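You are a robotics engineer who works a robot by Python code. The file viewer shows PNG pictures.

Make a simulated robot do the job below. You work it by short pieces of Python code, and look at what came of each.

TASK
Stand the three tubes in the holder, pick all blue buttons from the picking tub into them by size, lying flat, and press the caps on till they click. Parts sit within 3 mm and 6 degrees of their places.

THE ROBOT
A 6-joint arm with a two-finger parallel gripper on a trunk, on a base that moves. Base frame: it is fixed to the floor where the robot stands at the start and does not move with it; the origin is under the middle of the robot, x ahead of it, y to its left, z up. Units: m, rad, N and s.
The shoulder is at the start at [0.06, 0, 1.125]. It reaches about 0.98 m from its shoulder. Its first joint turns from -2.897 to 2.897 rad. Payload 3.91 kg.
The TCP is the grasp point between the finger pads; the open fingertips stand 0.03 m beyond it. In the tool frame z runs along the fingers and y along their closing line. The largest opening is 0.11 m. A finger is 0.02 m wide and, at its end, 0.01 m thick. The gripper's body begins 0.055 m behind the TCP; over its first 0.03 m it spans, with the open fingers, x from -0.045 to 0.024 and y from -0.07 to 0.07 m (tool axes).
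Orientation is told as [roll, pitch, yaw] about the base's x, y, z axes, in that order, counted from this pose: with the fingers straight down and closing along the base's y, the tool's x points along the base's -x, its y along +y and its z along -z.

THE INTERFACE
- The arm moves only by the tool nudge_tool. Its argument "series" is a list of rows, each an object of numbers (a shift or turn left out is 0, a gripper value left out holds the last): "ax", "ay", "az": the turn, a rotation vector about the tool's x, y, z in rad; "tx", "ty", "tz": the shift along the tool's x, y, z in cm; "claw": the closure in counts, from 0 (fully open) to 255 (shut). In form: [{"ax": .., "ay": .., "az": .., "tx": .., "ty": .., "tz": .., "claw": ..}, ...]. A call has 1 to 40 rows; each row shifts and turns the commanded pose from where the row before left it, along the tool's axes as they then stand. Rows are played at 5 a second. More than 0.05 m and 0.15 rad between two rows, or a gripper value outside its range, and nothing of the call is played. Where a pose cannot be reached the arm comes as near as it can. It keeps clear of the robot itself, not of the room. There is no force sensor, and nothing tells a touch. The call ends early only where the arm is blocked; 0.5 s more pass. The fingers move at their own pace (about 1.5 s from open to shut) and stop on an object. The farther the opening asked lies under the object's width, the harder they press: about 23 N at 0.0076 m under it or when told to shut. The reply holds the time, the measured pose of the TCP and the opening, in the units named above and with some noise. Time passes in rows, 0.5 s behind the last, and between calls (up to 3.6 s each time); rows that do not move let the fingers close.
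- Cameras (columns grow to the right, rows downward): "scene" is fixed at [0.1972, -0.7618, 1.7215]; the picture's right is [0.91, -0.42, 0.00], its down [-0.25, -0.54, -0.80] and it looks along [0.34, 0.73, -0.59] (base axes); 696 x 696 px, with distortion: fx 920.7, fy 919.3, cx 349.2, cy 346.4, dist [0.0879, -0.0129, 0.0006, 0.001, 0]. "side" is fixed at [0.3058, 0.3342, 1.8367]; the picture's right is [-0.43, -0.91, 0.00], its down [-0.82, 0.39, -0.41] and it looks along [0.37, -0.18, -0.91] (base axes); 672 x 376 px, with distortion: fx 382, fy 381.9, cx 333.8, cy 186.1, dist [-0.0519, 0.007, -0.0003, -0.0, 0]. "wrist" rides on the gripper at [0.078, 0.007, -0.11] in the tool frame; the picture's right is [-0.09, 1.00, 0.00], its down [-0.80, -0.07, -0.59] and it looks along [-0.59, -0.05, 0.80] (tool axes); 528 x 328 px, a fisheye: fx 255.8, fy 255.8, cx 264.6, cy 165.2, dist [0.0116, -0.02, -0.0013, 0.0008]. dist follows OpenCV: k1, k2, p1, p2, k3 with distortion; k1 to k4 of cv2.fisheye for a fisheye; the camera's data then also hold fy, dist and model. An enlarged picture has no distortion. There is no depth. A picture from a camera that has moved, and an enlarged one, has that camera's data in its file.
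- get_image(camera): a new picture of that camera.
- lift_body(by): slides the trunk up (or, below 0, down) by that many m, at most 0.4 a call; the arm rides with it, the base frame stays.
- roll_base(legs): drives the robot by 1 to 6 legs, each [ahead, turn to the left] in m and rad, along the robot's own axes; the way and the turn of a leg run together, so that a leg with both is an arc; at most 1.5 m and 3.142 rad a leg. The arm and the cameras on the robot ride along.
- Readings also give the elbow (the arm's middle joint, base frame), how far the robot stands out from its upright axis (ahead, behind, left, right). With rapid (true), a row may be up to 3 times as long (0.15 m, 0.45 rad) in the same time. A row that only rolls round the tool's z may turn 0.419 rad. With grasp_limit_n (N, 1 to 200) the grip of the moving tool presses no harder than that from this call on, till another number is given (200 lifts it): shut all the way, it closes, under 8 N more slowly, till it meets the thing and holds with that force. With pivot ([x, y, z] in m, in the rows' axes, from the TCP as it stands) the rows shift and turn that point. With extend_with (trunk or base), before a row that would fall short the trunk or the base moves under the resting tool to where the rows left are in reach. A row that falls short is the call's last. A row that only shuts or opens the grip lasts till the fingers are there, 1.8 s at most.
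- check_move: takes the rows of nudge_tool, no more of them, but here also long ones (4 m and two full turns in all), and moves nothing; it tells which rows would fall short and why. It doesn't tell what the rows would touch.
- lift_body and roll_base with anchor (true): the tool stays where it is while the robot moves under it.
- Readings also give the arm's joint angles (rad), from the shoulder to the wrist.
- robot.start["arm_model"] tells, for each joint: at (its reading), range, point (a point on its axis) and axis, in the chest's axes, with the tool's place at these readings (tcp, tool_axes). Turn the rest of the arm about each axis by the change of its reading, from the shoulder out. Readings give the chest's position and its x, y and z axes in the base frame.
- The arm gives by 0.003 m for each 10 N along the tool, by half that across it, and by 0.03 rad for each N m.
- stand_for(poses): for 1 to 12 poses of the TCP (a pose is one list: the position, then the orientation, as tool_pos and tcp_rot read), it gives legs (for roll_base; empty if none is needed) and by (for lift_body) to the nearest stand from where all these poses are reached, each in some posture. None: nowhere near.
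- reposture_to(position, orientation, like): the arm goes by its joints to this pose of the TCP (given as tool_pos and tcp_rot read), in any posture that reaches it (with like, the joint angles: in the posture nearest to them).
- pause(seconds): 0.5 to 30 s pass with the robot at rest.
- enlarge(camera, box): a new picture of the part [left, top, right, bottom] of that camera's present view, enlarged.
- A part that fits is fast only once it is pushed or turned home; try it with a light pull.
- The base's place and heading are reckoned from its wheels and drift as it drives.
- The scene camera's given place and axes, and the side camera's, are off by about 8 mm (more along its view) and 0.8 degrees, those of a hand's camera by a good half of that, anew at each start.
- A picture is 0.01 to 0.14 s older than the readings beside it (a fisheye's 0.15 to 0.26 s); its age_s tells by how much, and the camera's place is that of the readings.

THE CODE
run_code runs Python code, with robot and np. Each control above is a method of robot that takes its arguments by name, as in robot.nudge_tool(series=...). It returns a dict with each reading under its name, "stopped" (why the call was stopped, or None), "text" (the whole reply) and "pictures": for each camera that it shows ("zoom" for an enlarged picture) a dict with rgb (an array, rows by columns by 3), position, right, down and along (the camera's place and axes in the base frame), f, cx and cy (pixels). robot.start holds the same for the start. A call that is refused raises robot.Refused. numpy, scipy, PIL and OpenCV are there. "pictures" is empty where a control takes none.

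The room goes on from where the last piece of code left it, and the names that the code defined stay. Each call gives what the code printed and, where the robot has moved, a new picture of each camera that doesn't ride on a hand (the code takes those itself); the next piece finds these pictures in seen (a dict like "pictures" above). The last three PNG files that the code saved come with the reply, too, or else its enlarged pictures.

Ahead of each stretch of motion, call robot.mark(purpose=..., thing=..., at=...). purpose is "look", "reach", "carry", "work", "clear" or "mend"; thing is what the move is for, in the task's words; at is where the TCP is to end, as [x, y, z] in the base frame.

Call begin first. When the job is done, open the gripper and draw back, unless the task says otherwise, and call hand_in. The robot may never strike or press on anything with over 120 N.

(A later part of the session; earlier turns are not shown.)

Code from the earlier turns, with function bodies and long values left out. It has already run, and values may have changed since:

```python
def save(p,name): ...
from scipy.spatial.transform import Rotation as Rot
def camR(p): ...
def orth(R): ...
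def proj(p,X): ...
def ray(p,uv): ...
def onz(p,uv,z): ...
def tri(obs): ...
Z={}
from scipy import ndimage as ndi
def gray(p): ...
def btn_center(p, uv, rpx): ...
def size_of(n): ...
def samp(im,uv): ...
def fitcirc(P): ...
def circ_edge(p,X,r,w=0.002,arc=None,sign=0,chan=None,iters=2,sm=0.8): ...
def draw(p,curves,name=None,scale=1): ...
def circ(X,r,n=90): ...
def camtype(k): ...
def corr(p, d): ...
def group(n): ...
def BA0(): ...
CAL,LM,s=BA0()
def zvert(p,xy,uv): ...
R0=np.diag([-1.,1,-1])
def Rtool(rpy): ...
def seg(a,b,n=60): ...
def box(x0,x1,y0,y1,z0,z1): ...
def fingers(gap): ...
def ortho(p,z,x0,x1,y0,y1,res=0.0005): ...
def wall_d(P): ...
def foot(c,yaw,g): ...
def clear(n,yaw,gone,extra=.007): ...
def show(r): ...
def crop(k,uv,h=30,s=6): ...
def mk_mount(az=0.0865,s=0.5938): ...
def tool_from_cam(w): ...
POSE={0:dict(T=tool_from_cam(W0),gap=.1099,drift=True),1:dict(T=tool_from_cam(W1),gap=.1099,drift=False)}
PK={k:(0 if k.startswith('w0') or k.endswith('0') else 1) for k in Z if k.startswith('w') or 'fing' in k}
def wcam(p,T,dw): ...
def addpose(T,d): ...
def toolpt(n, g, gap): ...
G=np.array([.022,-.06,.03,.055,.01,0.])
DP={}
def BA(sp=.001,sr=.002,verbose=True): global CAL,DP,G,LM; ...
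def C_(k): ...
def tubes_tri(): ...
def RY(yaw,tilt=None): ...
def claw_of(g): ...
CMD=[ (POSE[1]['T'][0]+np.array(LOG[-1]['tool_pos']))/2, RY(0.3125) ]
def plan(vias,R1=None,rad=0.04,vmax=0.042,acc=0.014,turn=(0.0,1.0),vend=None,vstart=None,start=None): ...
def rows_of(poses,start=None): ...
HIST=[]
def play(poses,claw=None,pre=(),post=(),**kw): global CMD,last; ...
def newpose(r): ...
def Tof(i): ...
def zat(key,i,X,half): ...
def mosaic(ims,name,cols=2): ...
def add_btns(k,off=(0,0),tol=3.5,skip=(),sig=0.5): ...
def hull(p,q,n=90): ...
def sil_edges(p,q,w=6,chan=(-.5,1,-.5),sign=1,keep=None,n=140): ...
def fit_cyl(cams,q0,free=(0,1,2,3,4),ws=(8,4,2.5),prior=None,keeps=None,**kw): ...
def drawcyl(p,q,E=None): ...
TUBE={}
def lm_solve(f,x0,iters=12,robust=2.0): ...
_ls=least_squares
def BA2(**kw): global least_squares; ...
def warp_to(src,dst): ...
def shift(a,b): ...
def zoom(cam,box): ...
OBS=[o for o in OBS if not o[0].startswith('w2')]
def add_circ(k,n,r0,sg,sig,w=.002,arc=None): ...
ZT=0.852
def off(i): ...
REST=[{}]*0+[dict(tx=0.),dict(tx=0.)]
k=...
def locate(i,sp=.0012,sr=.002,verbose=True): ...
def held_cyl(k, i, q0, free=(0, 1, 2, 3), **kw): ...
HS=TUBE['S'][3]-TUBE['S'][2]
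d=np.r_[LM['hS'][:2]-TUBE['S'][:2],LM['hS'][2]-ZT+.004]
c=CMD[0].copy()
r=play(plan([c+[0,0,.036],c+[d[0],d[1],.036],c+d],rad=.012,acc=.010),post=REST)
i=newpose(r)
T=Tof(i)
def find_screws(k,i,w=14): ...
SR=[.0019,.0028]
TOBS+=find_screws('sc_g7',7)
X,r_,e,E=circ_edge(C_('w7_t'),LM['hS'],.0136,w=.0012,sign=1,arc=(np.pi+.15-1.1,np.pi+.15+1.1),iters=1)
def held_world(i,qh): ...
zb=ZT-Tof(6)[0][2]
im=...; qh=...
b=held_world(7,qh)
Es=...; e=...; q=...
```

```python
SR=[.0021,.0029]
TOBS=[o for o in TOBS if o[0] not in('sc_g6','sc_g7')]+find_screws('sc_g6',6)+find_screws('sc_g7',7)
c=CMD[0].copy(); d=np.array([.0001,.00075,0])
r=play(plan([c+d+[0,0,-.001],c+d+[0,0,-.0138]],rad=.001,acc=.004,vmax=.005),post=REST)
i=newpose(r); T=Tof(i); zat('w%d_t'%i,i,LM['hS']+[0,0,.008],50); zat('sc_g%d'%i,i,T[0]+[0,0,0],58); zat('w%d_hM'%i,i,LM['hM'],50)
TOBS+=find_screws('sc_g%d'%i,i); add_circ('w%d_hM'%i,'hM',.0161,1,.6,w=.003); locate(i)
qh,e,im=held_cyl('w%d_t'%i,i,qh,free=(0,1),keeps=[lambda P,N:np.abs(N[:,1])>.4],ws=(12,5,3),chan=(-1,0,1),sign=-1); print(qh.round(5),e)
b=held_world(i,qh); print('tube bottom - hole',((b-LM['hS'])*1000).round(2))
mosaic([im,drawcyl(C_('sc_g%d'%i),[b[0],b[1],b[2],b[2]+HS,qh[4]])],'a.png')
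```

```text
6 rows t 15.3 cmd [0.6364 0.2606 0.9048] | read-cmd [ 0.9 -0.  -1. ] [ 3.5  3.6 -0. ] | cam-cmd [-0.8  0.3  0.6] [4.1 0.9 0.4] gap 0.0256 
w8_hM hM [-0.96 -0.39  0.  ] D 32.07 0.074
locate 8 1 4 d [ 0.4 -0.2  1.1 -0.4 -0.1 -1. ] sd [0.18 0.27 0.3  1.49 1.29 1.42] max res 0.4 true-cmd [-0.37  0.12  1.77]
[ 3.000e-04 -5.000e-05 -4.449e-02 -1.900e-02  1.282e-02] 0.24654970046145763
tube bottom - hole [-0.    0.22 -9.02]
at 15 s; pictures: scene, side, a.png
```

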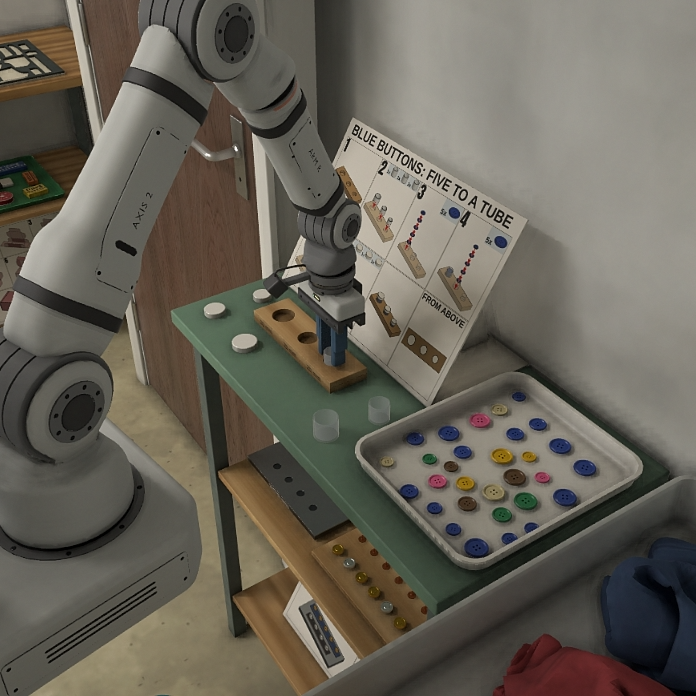

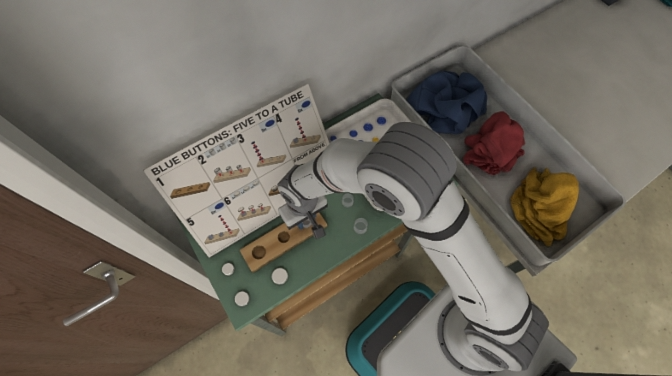

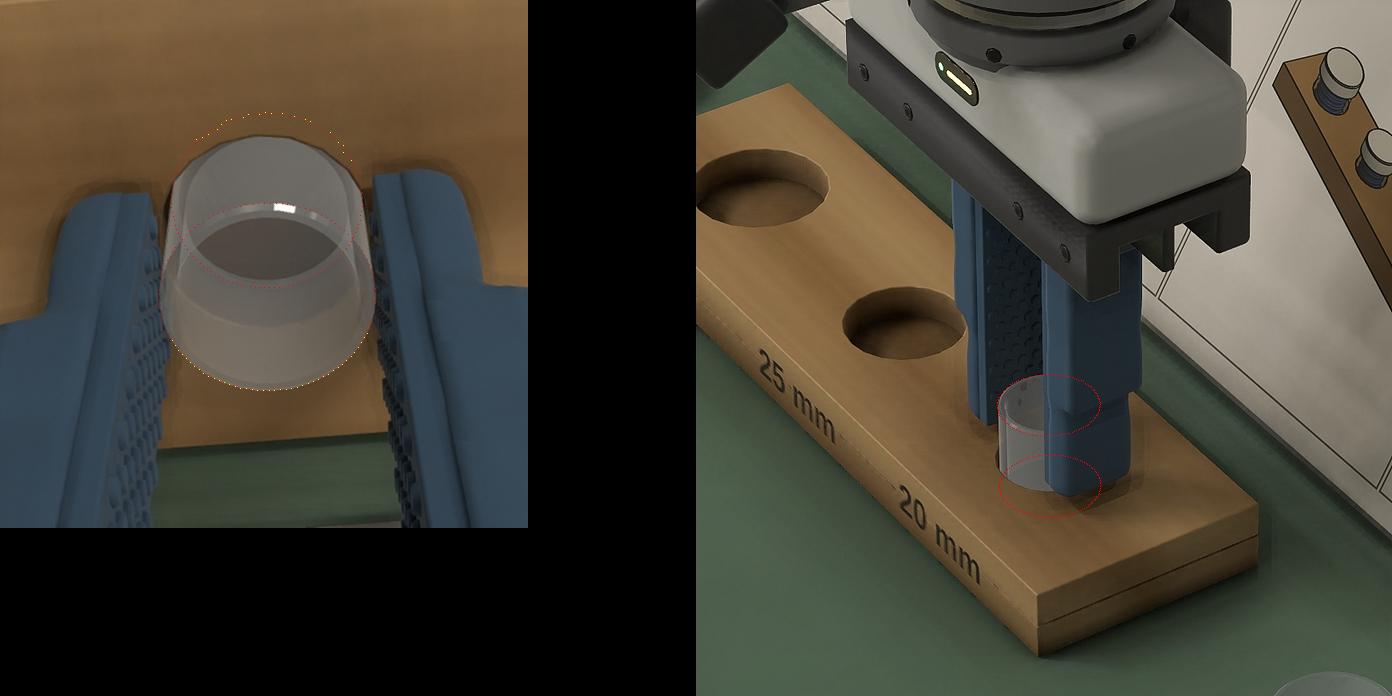

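```python
OFF=np.array([-.0003,.0004,.001]); HD=.009
def newpose(r):
    i=max(POSE)+1; Rm=Rot.from_matrix([r['T'][1],Rtool(r['tcp_rot'])]).mean().as_matrix()
    POSE[i]=dict(T=(CMD[0]+OFF,Rm),gap=r['finger_gap'],drift=False,w=r['w'],cmd=[CMD[0].copy(),CMD[1].copy()]); return i
def fl(a): return [float(x) for x in a]
c=CMD[0].copy()
robot.mark(purpose='clear',thing='small tube',at=fl(c+[0,0,.03]))
r=play([],post=[dict(claw=claw_of(.045))])
g=np.array([*TUBE['M'][:2],ZT+.0145+.03])
robot.mark(purpose='reach',thing='medium tube',at=fl(g))
zc=0.941
r=play(plan([[c[0],c[1],zc],[*(g-OFF)[:2],zc],g-OFF],rad=.018,acc=.012),post=REST)
def look_tube(n):
    i=newpose(last); T=Tof(i); k='w%d_t'%i; zat(k,i,[*TUBE[n][:2],ZT+.012],62); zat('sc_g%d'%i,i,T[0]+[0,0,-.01],58)
    TOBS.extend(find_screws('sc_g%d'%i,i))
    zat('w%d_hM'%i,i,LM['hL' if n=='L' else 'hM'],44); zat('w%d_tub'%i,i,LM['pinkM'],55)
    print('btns',add_btns('w%d_tub'%i,tol=6,skip=('M4',),sig=.8))
    locate(i); T=Tof(i)
    q,e,Es=fit_cyl([C_(k)],TUBE[n],free=(0,1),ws=(14,6,3)); print(((q-TUBE[n])*1000).round(2),e,'in tool',(T[1].T@(np.r_[q[:2],ZT]-T[0])*1000).round(2))
    mosaic([drawcyl(C_(k),q,Es[0]),'sc_g%d'%i],'a.png'); return i
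i=look_tube('M')
```

```text
1 rows t 16.1 cmd [0.6364 0.2606 0.9048] | read-cmd [ 1.8  0.7 -1.4] [ 1.5  3.3 -0. ] | cam-cmd [ 0.1  0.3 -1.4] [2.  2.7 0. ] gap 0.0445 
10 rows t 18.2 cmd [0.652  0.1308 0.8955] | read-cmd [ 0.9  0.6 -0.5] [ 1.5  3.3 -0. ] | cam-cmd [-1.4  1.   0.6] [ 1.4  1.8 -1.3] gap 0.0445 
btns 14
locate 9 14 4 d [-0.3  0.5  0.2  0.5 -3.5  1.3] sd [0.09 0.1  0.16 1.08 1.07 0.62] max res 1.4 true-cmd [-0.65  0.95  1.25]
[-0.37 -0.02  0.    0.    0.  ] 0.4924644420471722 in tool [ 0.17 -0.64 44.75]
at 18 s; pictures: scene, side, a.png
```

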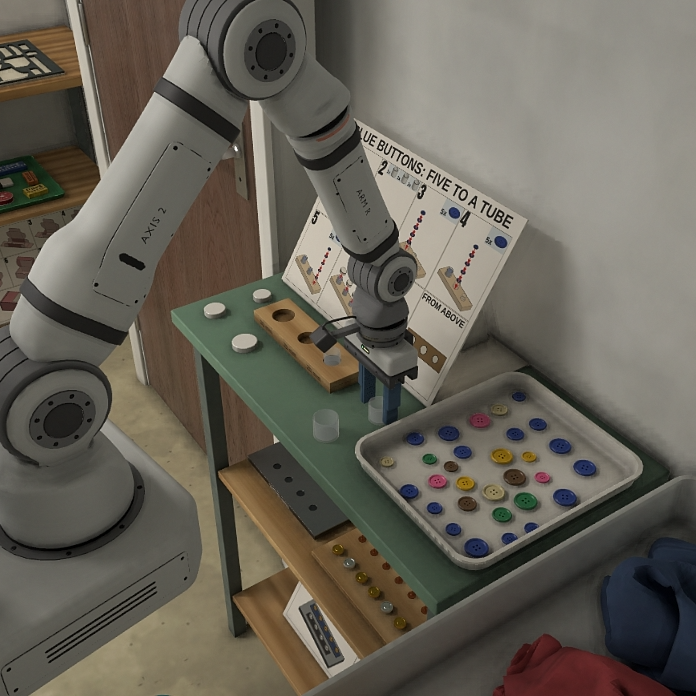

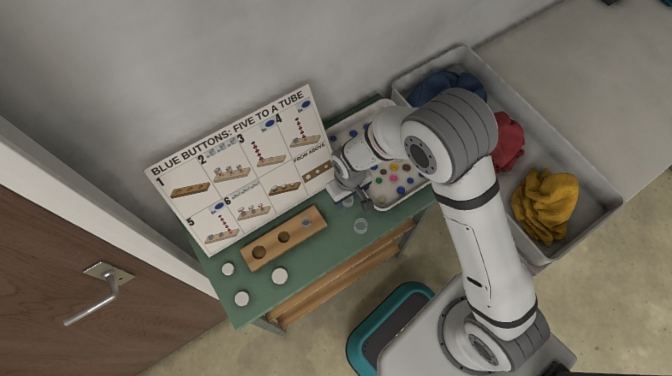

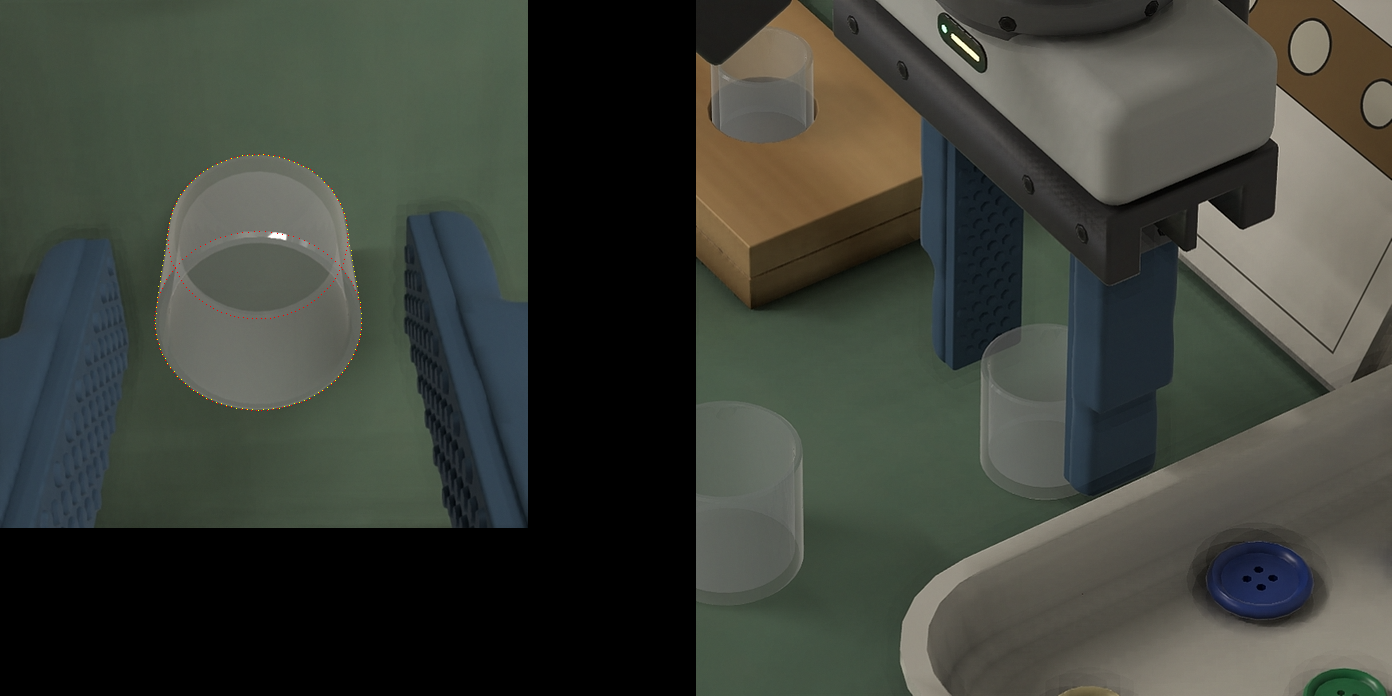

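```python
def grip(D,under=.0015):
    c2=claw_of(D-under); r=play([],post=[dict(claw=c2-8),dict(claw=c2)]); return r
def carry_tube(n,word,ig):
    global qh,zb,Ht
    r=grip(TUBE[n][4]*2); assert abs(r['finger_gap']-TUBE[n][4]*2)<.0008,r['finger_gap']
    zb=ZT-Tof(ig)[0][2]; Ht=TUBE[n][3]-TUBE[n][2]; c=CMD[0].copy(); h=LM['h'+n]
    e=np.array([h[0],h[1],h[2]+.004-zb])-OFF
    robot.mark(purpose='carry',thing=word,at=fl(e+OFF-[0,0,.013]))
    zc=0.905-zb
    play(plan([[c[0],c[1],zc],[e[0],e[1],zc],e],rad=.018,acc=.012),post=REST)
    qh=[0,0,zb,zb+Ht,TUBE[n][4]]
    return check_tube(n)
def check_tube(n,inhole=False):
    global qh
    i=newpose(last); T=Tof(i); h=LM['h'+n]; k='w%d_t'%i
    zat(k,i,h+[0,0,.008],55); zat('sc_g%d'%i,i,T[0],58); TOBS.extend(find_screws('sc_g%d'%i,i))
    if n=='M': zat('w%d_h'%i,i,LM['hL'],50); add_circ('w%d_h'%i,'hL',.0186,1,.6,w=.003)
    if n=='L': zat('w%d_h'%i,i,LM['capL'],50); add_circ('w%d_h'%i,'capL',.0199,-1,1.,w=.002)
    locate(i)
    X,r_,e,E=circ_edge(C_(k),h,TUBE[n][4]+.0007,w=.001,sign=1,arc=(np.pi+.15-1.1,np.pi+.15+1.1),iters=1); print('hole in wrist',((X-h)*1000).round(2),round(r_*2000,2),round(e,3))
    qh,e,im=held_cyl(k,i,qh,free=(0,1),keeps=[(lambda P,N:N[:,1]>.4) if inhole else (lambda P,N:np.abs(N[:,1])>.4)],ws=(12,5,3),chan=(-1,0,1),sign=-1); print(qh.round(5),round(e,2))
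    b=held_world(i,qh); print('tube bottom - hole',((b-h)*1000).round(2))
    mosaic([im,drawcyl(C_('sc_g%d'%i),[b[0],b[1],b[2],b[2]+Ht,qh[4]])],'a.png'); return b-h
dd=carry_tube('M','medium tube',i)
```

```text
2 rows t 19.2 cmd [0.652  0.1308 0.8955] | read-cmd [1.5 0.9 0.1] [ 1.5  3.3 -0. ] | cam-cmd [ 0.7  0.6 -0. ] [ 1.4  1.9 -1.1] gap 0.0302 
12 rows t 21.7 cmd [0.6257 0.3292 0.9189] | read-cmd [-0.3  0.1 -0.2] [ 1.5  3.3 -0. ] | cam-cmd [-1.5  0.5 -1. ] [ 1.6  0.9 -1. ] gap 0.0302 
w10_h hL [1.42 0.83 0.  ] D 37.1 0.076
locate 10 1 4 d [-1.2 -0.8 -0.1 -0.1  1.9  0. ] sd [0.17 0.29 0.29 1.5  1.28 1.43] max res 0.7 true-cmd [-1.55 -0.38  0.93]
hole in wrist [0.5  0.02 0.  ] 32.98 0.066
[-0.00075  0.00076 -0.04475 -0.01656  0.01536] 0.7
tube bottom - hole [-2.29 -0.07  3.93]
at 22 s; pictures: scene, side, a.png
```

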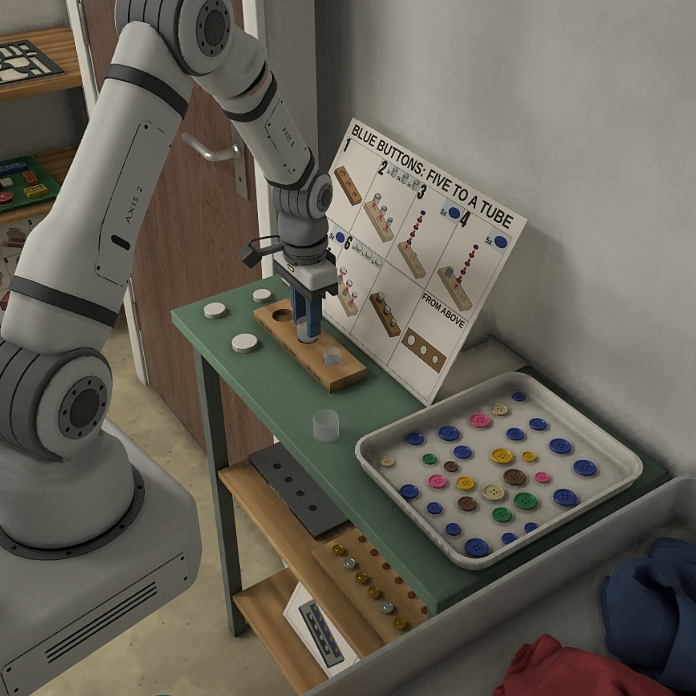

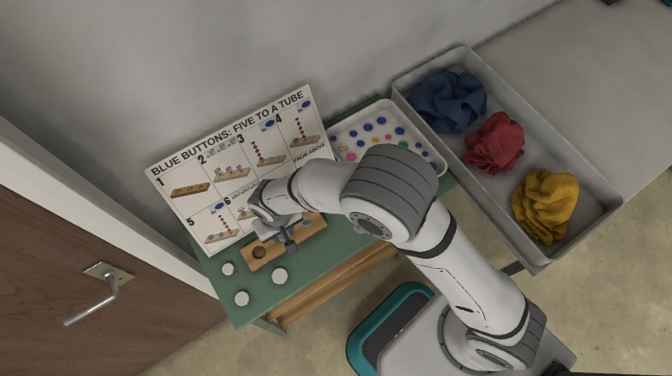

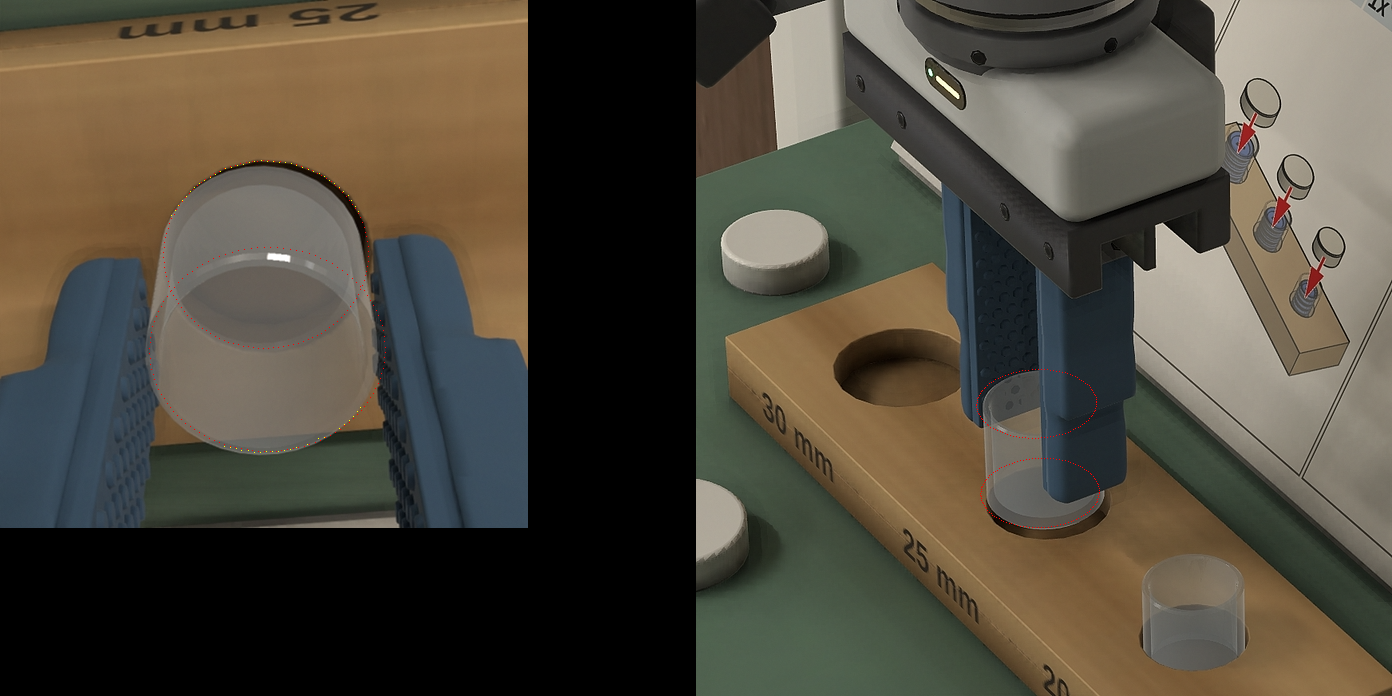

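```python
def meas_tube(n,i,inhole=False):
    global qh
    h=LM['h'+n]; k='w%d_t'%i
    qh,e,im=held_cyl(k,i,[0,0]+list(qh[2:]),free=(0,1),keeps=[(lambda P,N:N[:,1]>.4) if inhole else (lambda P,N:np.abs(N[:,1])>.4)],ws=(8,4,3),chan=(0,0,1),sign=-1); print(qh.round(5),round(e,2))
    b=held_world(i,qh); print('tube bottom - hole',((b-h)*1000).round(2))
    if not inhole:
        q,e,Es=fit_cyl([C_('sc_g%d'%i)],[b[0],b[1],b[2],b[2]+Ht,qh[4]],free=(0,2),keeps=[lambda P,N:(N[:,1]>.8)|((N[:,0]<-.5)&(P[:,1]>440))],ws=(5,3),chan=(0,0,1),sign=-1); print('scene',((q[:3]-h)*1000).round(2),round(e,2))
    mosaic([im,drawcyl(C_('sc_g%d'%i),[b[0],b[1],b[2],b[2]+Ht,qh[4]])],'a.png'); return b-h
def check_tube(n,inhole=False):
    i=newpose(last); T=Tof(i); h=LM['h'+n]; k='w%d_t'%i
    zat(k,i,h+[0,0,.008],55); zat('sc_g%d'%i,i,T[0],58); TOBS.extend(find_screws('sc_g%d'%i,i))
    if n=='M': zat('w%d_h'%i,i,LM['hL'],50); add_circ('w%d_h'%i,'hL',.0186,1,.6,w=.003)
    if n=='L': zat('w%d_h'%i,i,LM['capL'],50); add_circ('w%d_h'%i,'capL',.0199,-1,1.,w=.002)
    locate(i)
    X,r_,e,E=circ_edge(C_(k),h,TUBE[n][4]+.0007,w=.001,sign=1,chan=(1,0,-1),arc=(np.pi+.15-1.1,np.pi+.15+1.1),iters=1); print('hole in wrist',((X-h)*1000).round(2),round(r_*2000,2),round(e,3))
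    return meas_tube(n,i,inhole)
dd=meas_tube('M',10)
```

```text
[-1.300e-04 -2.000e-05 -4.475e-02 -1.656e-02  1.536e-02] 0.54
tube bottom - hole [-1.55 -0.75  3.93]
scene [-0.96 -0.75  3.41] 0.24
at 22 s; pictures: a.png
```

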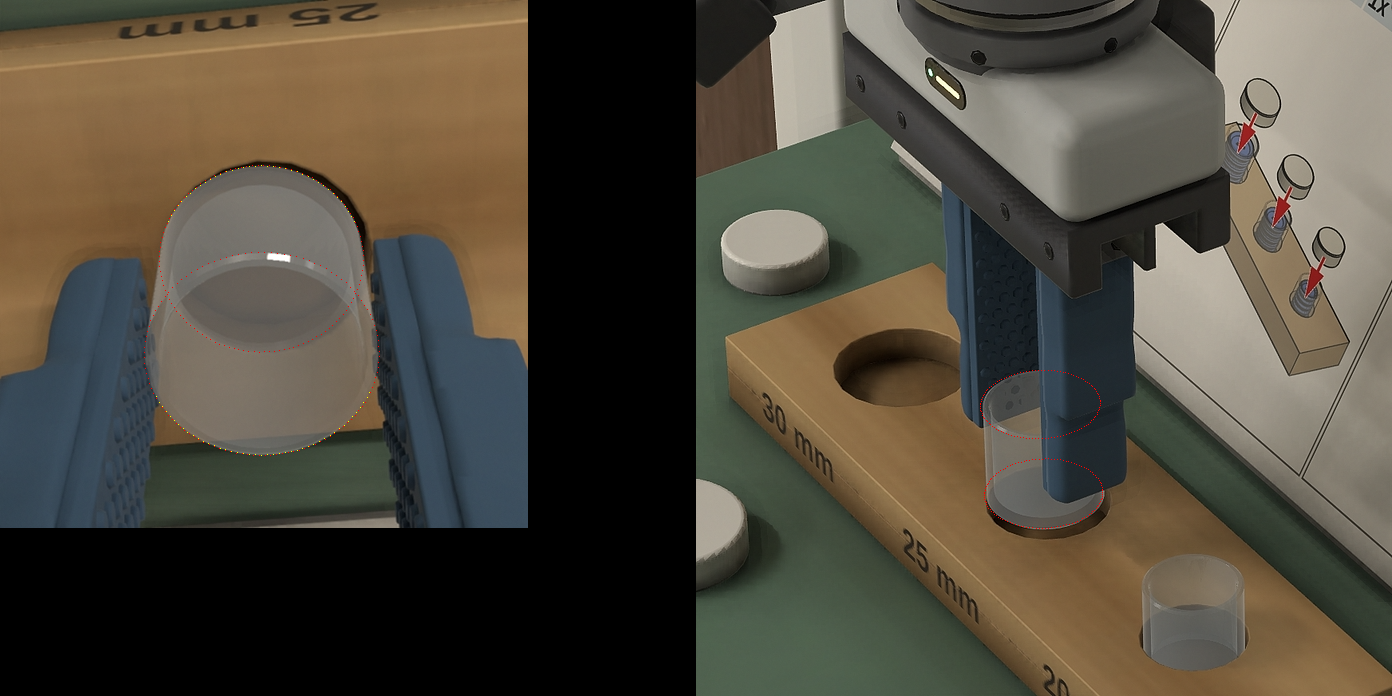

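```python
def insert(d,h):
    c=CMD[0].copy(); d=np.array([d[0],d[1],0])
    play(plan([c+d+[0,0,-.001],c+d+[0,0,-(h+HD+.0005)]],rad=.001,acc=.004,vmax=.005),post=REST)
insert([.00125,.00075],.0037)
dd=check_tube('M',True)
```

```text
6 rows t 23.0 cmd [0.627  0.33   0.9057] | read-cmd [ 0.2 -0.6 -2.2] [ 1.5  3.3 -0. ] | cam-cmd [-0.3 -0.6  0.3] [ 0.8  1.6 -0.7] gap 0.0302 
w11_h hL [0.09 0.94 0.  ] D 37.03 0.071
locate 11 1 4 d [-0.1 -0.8 -0.4  0.8 -1.1 -1. ] sd [0.17 0.28 0.3  1.51 1.34 1.42] max res 0.6 true-cmd [-0.38 -0.39  0.59]
hole in wrist [-0.13  0.3   0.  ] 32.1 0.049
[ 1.200e-04 -3.000e-05 -4.475e-02 -1.656e-02  1.536e-02] 0.22
tube bottom - hole [ 1.25  0.04 -9.61]
at 23 s; pictures: scene, side, a.png
```

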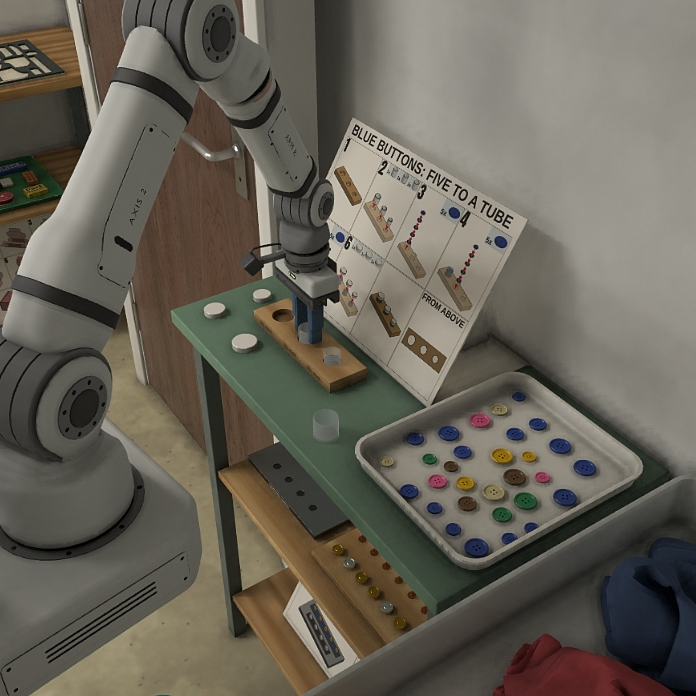

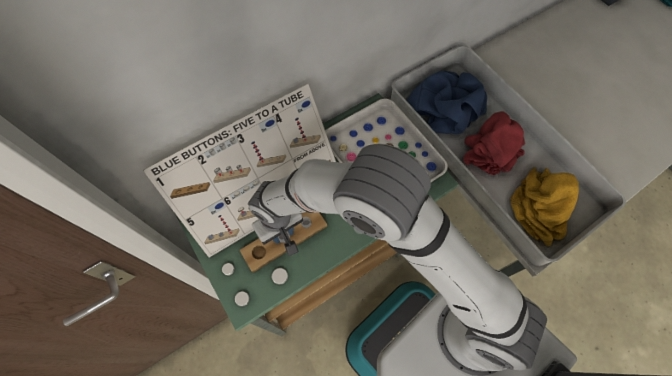

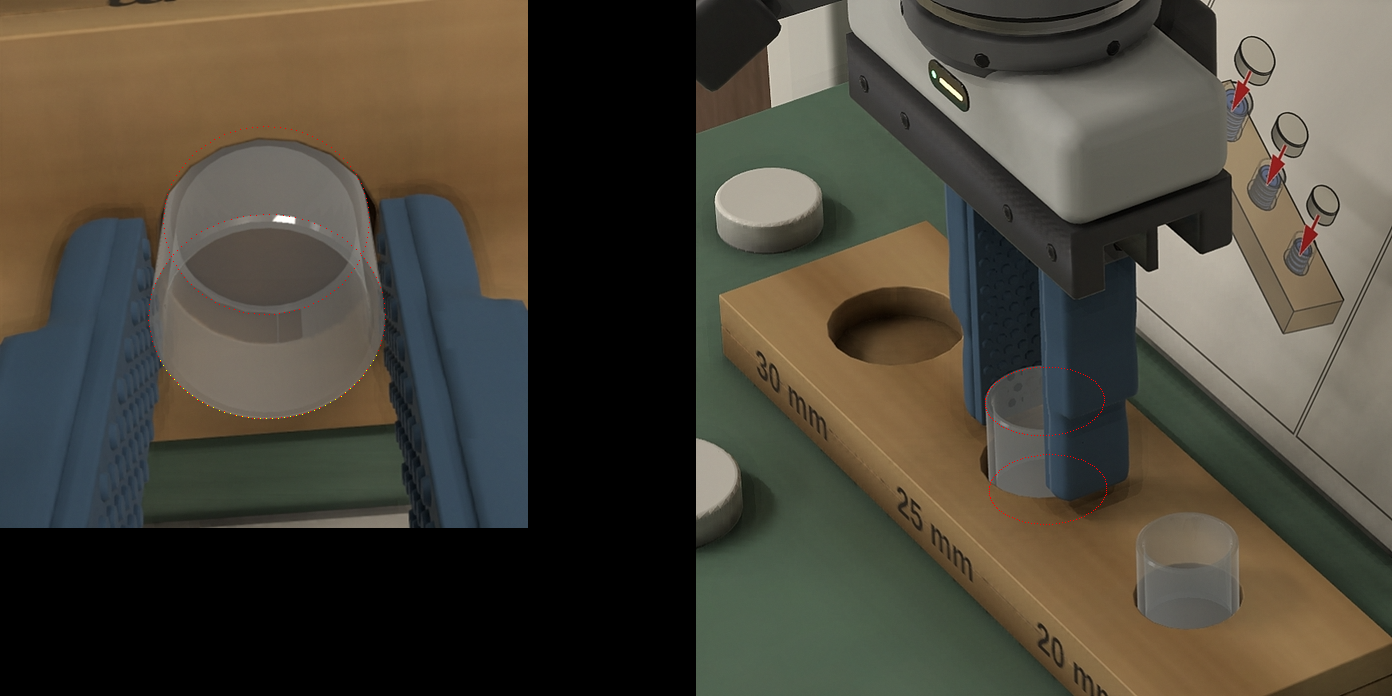

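```python
OFF=np.array([-.0005,.0005,.001])
c=CMD[0].copy()
robot.mark(purpose='clear',thing='medium tube',at=fl(c+[0,0,.03]))
r=play([],post=[dict(claw=claw_of(.050))])
g=np.array([*TUBE['L'][:2],ZT+.0155+.03])
robot.mark(purpose='reach',thing='large tube',at=fl(g))
zc=0.942
r=play(plan([[c[0],c[1],zc],[*(g-OFF)[:2],zc],g-OFF],rad=.018,acc=.012),post=REST)
i=look_tube('L')
zat('sc_chk',i,LM['hM'],62); p=C_('sc_chk')
for n,r0 in(('hL',.0186),):
    X,r_,e,E=circ_edge(p,LM[n],r0,w=.002,sign=1); print(n,((X-LM[n])*1000).round(2))
save(Z['sc_chk'],'b.png')
```

```text
1 rows t 23.8 cmd [0.627  0.33   0.9057] | read-cmd [ 1.2 -0.8 -1.6] [ 1.5  3.3 -0. ] | cam-cmd [ 0.3 -1.8 -2.8] [ 1.2 -0.2 -2.1] gap 0.0504 
12 rows t 26.3 cmd [0.5704 0.1312 0.8965] | read-cmd [ 0.7  0.5 -1.1] [ 1.5  3.3 -0. ] | cam-cmd [-1.1 -0.1  0.5] [ 2.3  2.3 -0.5] gap 0.0504 
scipy/ndimage/_measurements.py:1550: RuntimeWarning: invalid value encountered in scalar divide
  results = [sum_labels(input * grids[dir].astype(float), labels, index) / normalizer
btns 7
locate 12 7 3 d [ 0.1  0.2 -0.4 -0.3 -0.5  0.1] sd [0.13 0.13 0.21 1.37 1.15 0.79] max res 0.4 true-cmd [-0.38  0.68  0.56]
[ 0.08 -0.21  0.    0.    0.  ] 0.4952488994612594 in tool [ 0.   -0.47 45.06]
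hL [-0.01  0.06  0.  ]
at 26 s; pictures: scene, side, a.png, b.png
```

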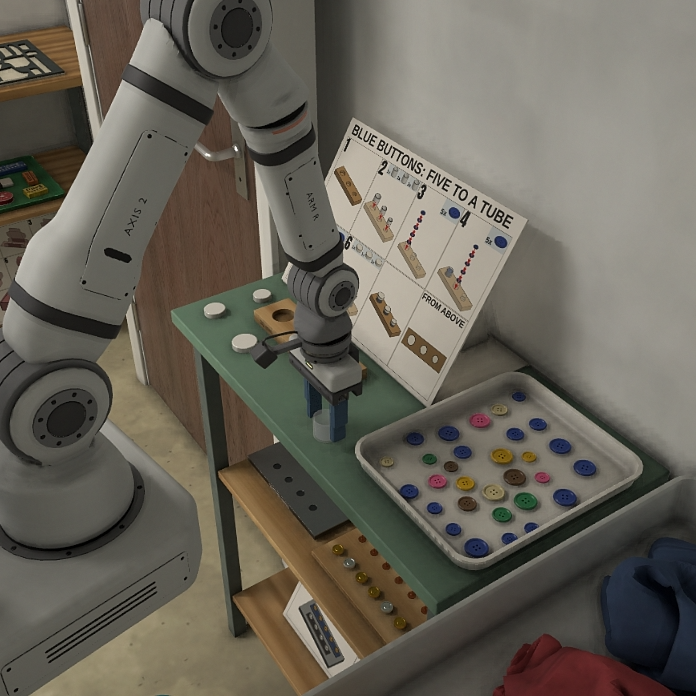

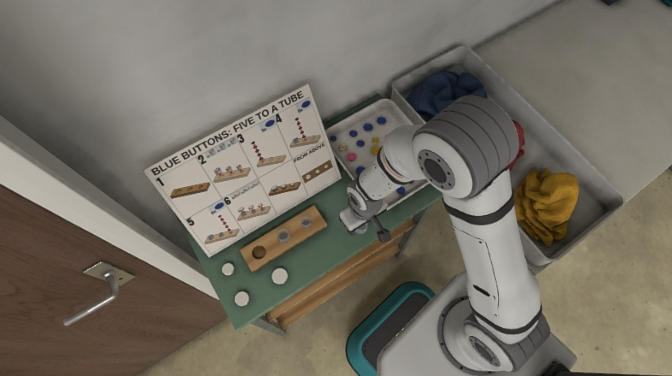

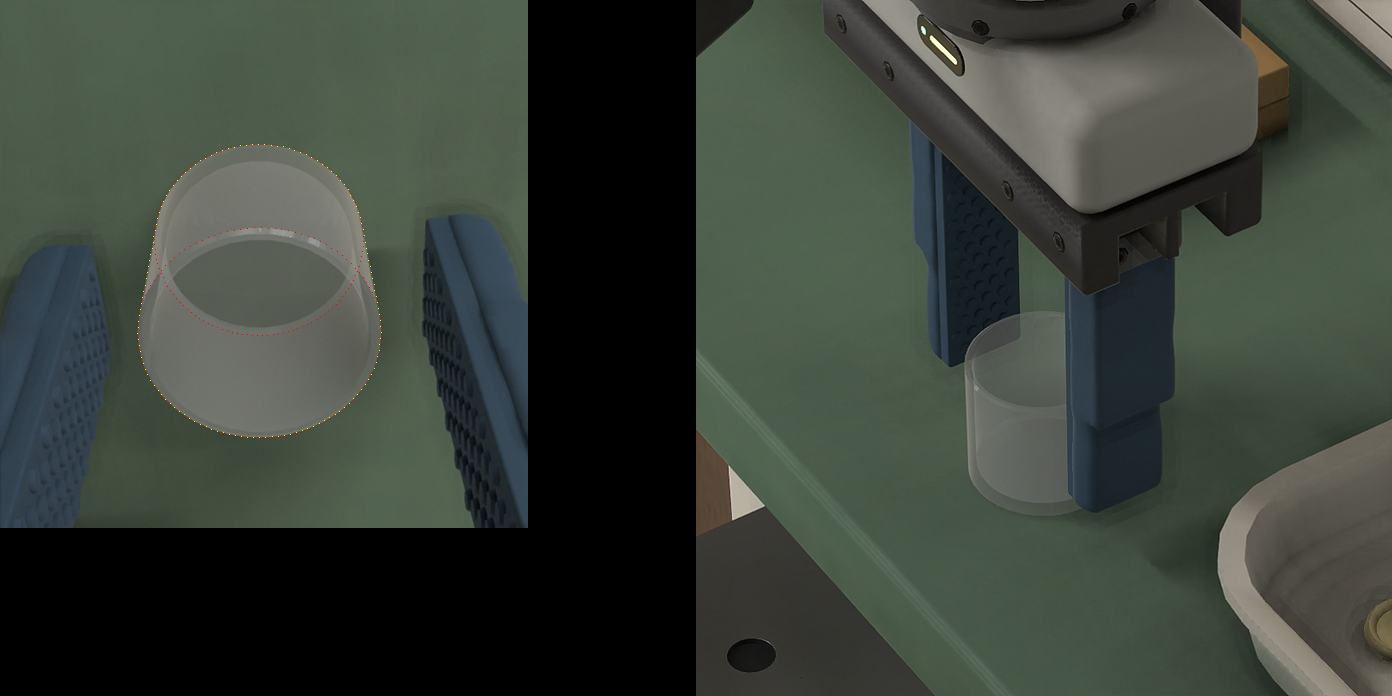

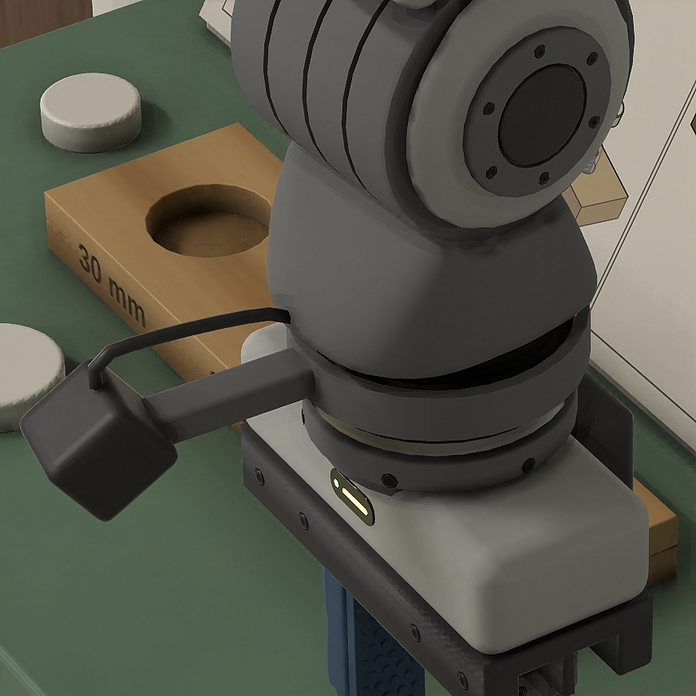

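```python
OFF=np.array([-.0008,-.0004,.0009])
dd=carry_tube('L','large tube',i)
```

```text
2 rows t 27.1 cmd [0.5704 0.1312 0.8965] | read-cmd [ 2.4 -0.8 -0.3] [ 1.5  3.3 -0. ] | cam-cmd [ 0.7 -1.1  0.7] [ 1.4  1.8 -1.5] gap 0.0355 
14 rows t 30.3 cmd [0.6145 0.4038 0.9193] | read-cmd [ 2.7 -1.1 -1.6] [ 1.5  3.3 -0. ] | cam-cmd [ 1.4 -1.7 -0.5] [ 0.3  2.9 -0.9] gap 0.0357 
w13_h capL [-2.13  1.05  0.  ] D 39.92 0.023
locate 13 1 4 d [ 2.1 -1.1 -0.1  0.5 -0.1  0. ] sd [0.08 0.18 0.19 1.59 1.18 1.57] max res 0.4 true-cmd [ 1.3  -1.49  0.76]
hole in wrist [0.01 0.03 0.  ] 37.18 0.061
[-2.400e-04 -1.000e-05 -4.506e-02 -1.393e-02  1.786e-02] 0.24
tube bottom - hole [ 1.73 -1.06  3.86]
scene [ 1.93 -1.06  3.62] 0.28
at 30 s; pictures: scene, side, a.png
```

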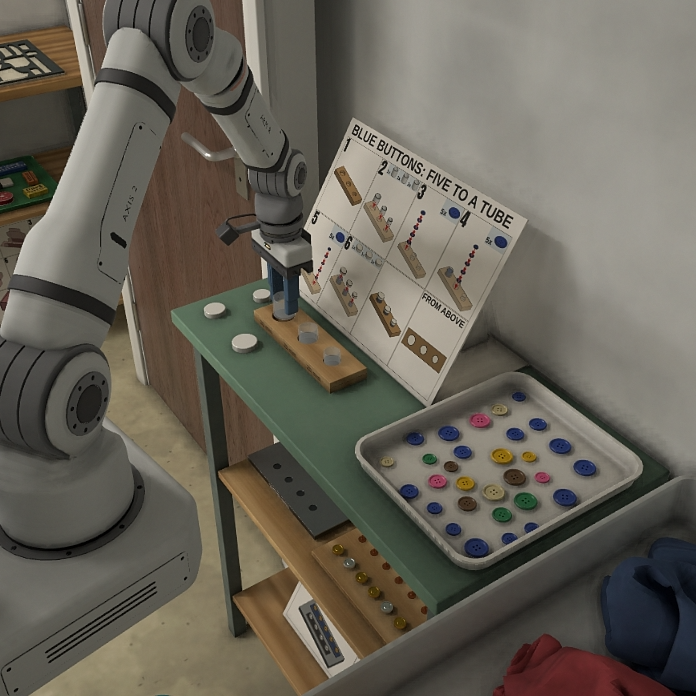

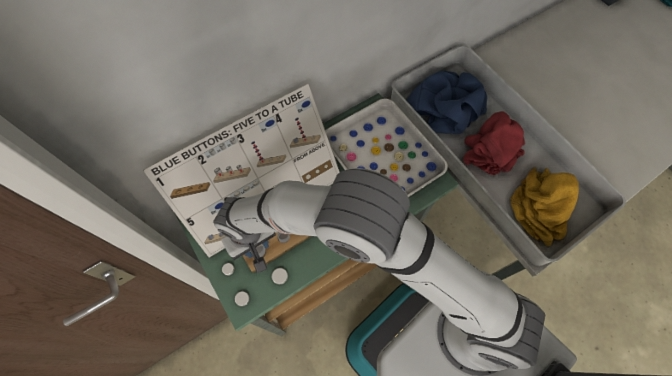

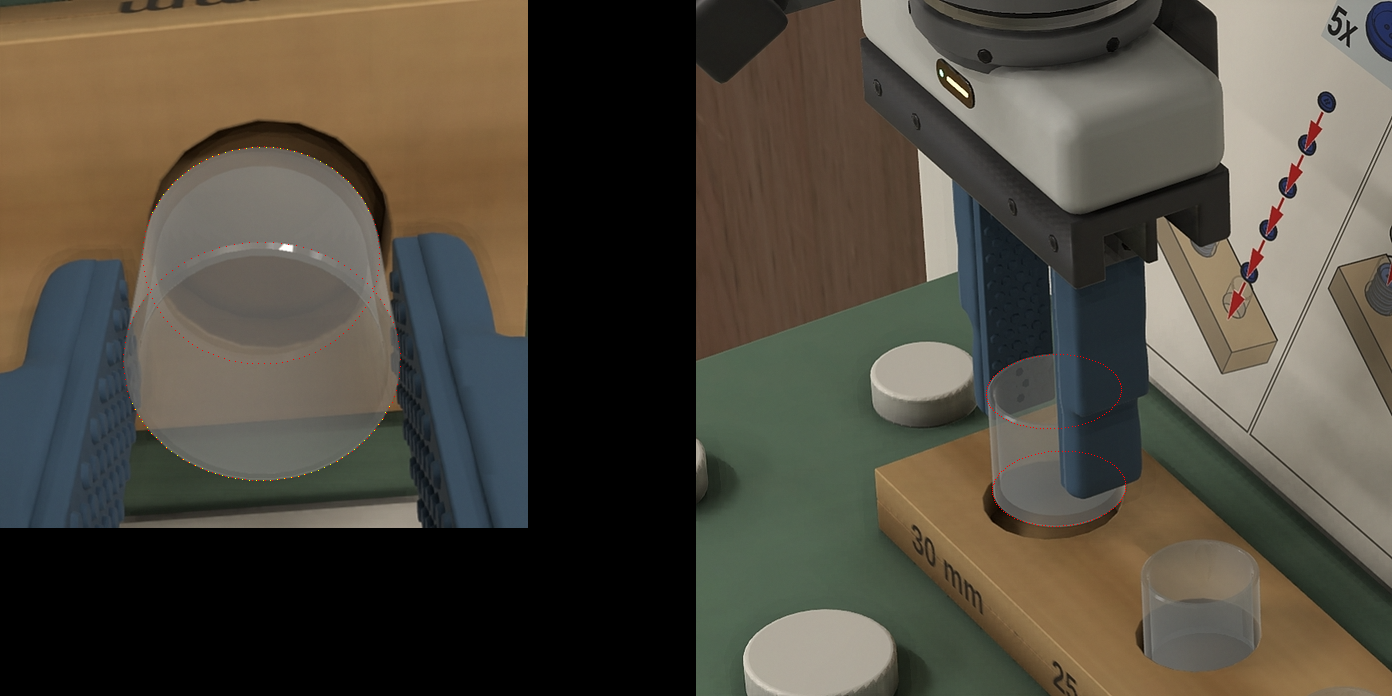

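```python
AM=robot.start['arm_model']
CH_P=np.array([0.1637,0.0134,1.1238]); CH_R=Rot.from_euler('z',0.312).as_matrix()
def FK(q):
    P=np.array(AM['tcp']); R=np.array(AM['tool_axes']).T
    for j in range(6,-1,-1):
        a=np.array(AM['axis'][j]); 
        if np.linalg.norm(a)<.5: continue
        Q=Rot.from_rotvec(a/np.linalg.norm(a)*(q[j]-AM['at'][j])).as_matrix(); o=np.array(AM['point'][j]); P=o+Q@(P-o); R=Q@R
    return CH_P+CH_R@P,CH_R@R
def IK(P,R,q0):
    idx=[0,1,3,4,5,6]
    def f(x):
        q=np.zeros(7); q[idx]=x; p,r_=FK(q); return np.r_[p-P,0.3*Rot.from_matrix(r_@R.T).as_rotvec()]
    s=_ls(f,np.array(q0)[idx]); q=np.zeros(7); q[idx]=s.x; return q,np.abs(s.fun).max()
for h in HIST:
    q,e=IK(h[0],h[1],h[6]); print(h[0].round(4),'q-ik',((np.array(h[6])-q)*1000).round(1)[[0,1,3,4,5,6]],'fk-cmd',((FK(h[6])[0]-h[0])*1000).round(1),'read',((h[2]-h[0])*1000).round(1),'cam',((h[4][0]-h[0])*1000).round(1))
print(last['text'])
```

```text
[0.5539 0.2817 0.9576] q-ik [ 3.9  6.5 -8.5 -0.1  3.3 -3.3] fk-cmd [ 3.   0.2 -0.9] read [ 1.7  0.9 -0.5] cam [0.4 1.  0.8]
[0.5536 0.2801 0.894 ] q-ik [ 4.1  5.8 -5.2 -2.1  2.7 -3.5] fk-cmd [ 1.9 -0.9 -1.6] read [ 0.7 -0.5 -0.9] cam [-0.7  0.9 -0.9]
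[0.5855 0.2097 0.8955] q-ik [  6.    4.7  -6.3   9.9   2.9 -15.9] fk-cmd [ 2.3 -0.8 -0.9] read [1.6 0.3 0.1] cam [-1.5  0.  -0.2]
[0.5855 0.2097 0.8955] q-ik [  6.    6.7  -8.3   9.9   2.9 -15.9] fk-cmd [ 2.9 -0.6 -1.4] read [ 1.8  0.5 -0.2] cam [-1.3  0.2 -0.5]
[0.6363 0.2599 0.9186] q-ik [  5.1   7.9  -8.4   6.9   3.7 -12.1] fk-cmd [ 2.5 -0.6 -2. ] read [ 1.2  0.5 -0.7] cam [ 1.5  1.  -1.7]
[0.6364 0.2606 0.9048] q-ik [  4.4   5.9  -7.2   6.9   3.6 -11.4] fk-cmd [ 2.2 -0.5 -1.3] read [ 0.9 -0.  -1. ] cam [-0.8  0.3  0.6]
[0.6364 0.2606 0.9048] q-ik [  4.4   5.9  -7.2   6.9   1.6 -11.4] fk-cmd [ 2.5 -0.3 -1.3] read [ 1.8  0.7 -1.4] cam [ 0.1  0.3 -1.4]
[0.652  0.1308 0.8955] q-ik [ 2.7  7.  -9.8  6.9  4.1 -9.6] fk-cmd [ 2.8 -0.  -1.3] read [ 0.9  0.6 -0.5] cam [-1.4  1.   0.6]
[0.652  0.1308 0.8955] q-ik [ 2.7  5.  -9.8  4.9  6.1 -7.6] fk-cmd [ 2.9 -0.1 -0.5] read [1.5 0.9 0.1] cam [ 0.7  0.6 -0. ]
[0.6257 0.3292 0.9189] q-ik [  5.6   3.6  -2.4   4.9   0.1 -10.5] fk-cmd [ 1.7 -1.6 -1.3] read [-0.3  0.1 -0.2] cam [-1.5  0.5 -1. ]
[0.627  0.33   0.9057] q-ik [  7.3   4.9  -3.8   4.9   0.3 -10.3] fk-cmd [ 2.5 -2.1 -1.6] read [ 0.2 -0.6 -2.2] cam [-0.3 -0.6  0.3]
[0.627  0.33   0.9057] q-ik [  7.3   6.9  -3.8   4.9  -3.7 -10.3] fk-cmd [ 2.8 -1.9 -2.6] read [ 1.2 -0.8 -1.6] cam [ 0.3 -1.8 -2.8]
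[0.5704 0.1312 0.8965] q-ik [  7.    7.2  -7.1   8.9   2.2 -14.9] fk-cmd [ 2.3 -1.5 -1.7] read [ 0.7  0.5 -1.1] cam [-1.1 -0.1  0.5]
[0.5704 0.1312 0.8965] q-ik [  5.    5.2  -9.1   8.9   5.2 -13.9] fk-cmd [ 3.  -0.6 -0.7] read [ 2.4 -0.8 -0.3] cam [ 0.7 -1.1  0.7]
[0.6145 0.4038 0.9193] q-ik [  9.1   6.3  -5.5   4.9   0.6 -14. ] fk-cmd [ 3.9 -2.3 -2. ] read [ 2.7 -1.1 -1.6] cam [ 1.4 -1.7 -0.5]
time_s: 30.3
tool_pos: [0.6172, 0.4027, 0.9177]
tcp_rot: [0.002, 0.003, 0.15]
finger_gap: 0.0357
joint angles: [-0.436, 0.726, 0.0, 1.782, 0.005, 0.635, 0.593]
elbow: [0.4307, 0.2336, 1.4001]
joints allow a turn about the tool's z of: [2.269, -3.491]
trunk travel left (down, up): [-0.55, 0.06]
robot x, y, heading: [0.16, 0.0157, 0.314]
stands out: [0.611, 0.26, 0.289, 0.263]
chest position: [0.1638, 0.0134, 1.1237]
chest axes: [[0.9517, 0.307, -0.0002], [-0.307, 0.9517, 0.0], [0.0002, 0.0001, 1.0]]
at 30 s; pictures: none, as the robot has not moved
```

```python
c=CMD[0].copy()
play(plan([c+[-.0018,.0010,-.0027]],acc=.003,vmax=.004),post=REST)
dd=check_tube('L')
```

```text
4 rows t 31.1 cmd [0.6127 0.4048 0.9166] | read-cmd [ 0.9  0.5 -0.3] [ 1.5  3.3 -0. ] | cam-cmd [ 0.5 -0.3 -0.5] [ 2.1  2.9 -2.2] gap 0.0357 
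w14_h capL [-1.17  0.22  0.  ] D 39.96 0.03
locate 14 1 4 d [ 1.  -0.2  0.1 -0.3 -1.7  0.3] sd [0.08 0.18 0.19 1.59 1.22 1.57] max res 0.4 true-cmd [ 0.22 -0.56  0.97]
hole in wrist [0.44 0.18 0.  ] 38.08 0.04
[-2.600e-04 -4.000e-05 -4.506e-02 -1.393e-02  1.786e-02] 0.49
tube bottom - hole [-1.1   0.83  1.37]
scene [-1.07  0.83  1.18] 0.24
at 31 s; pictures: scene, side, a.png
```

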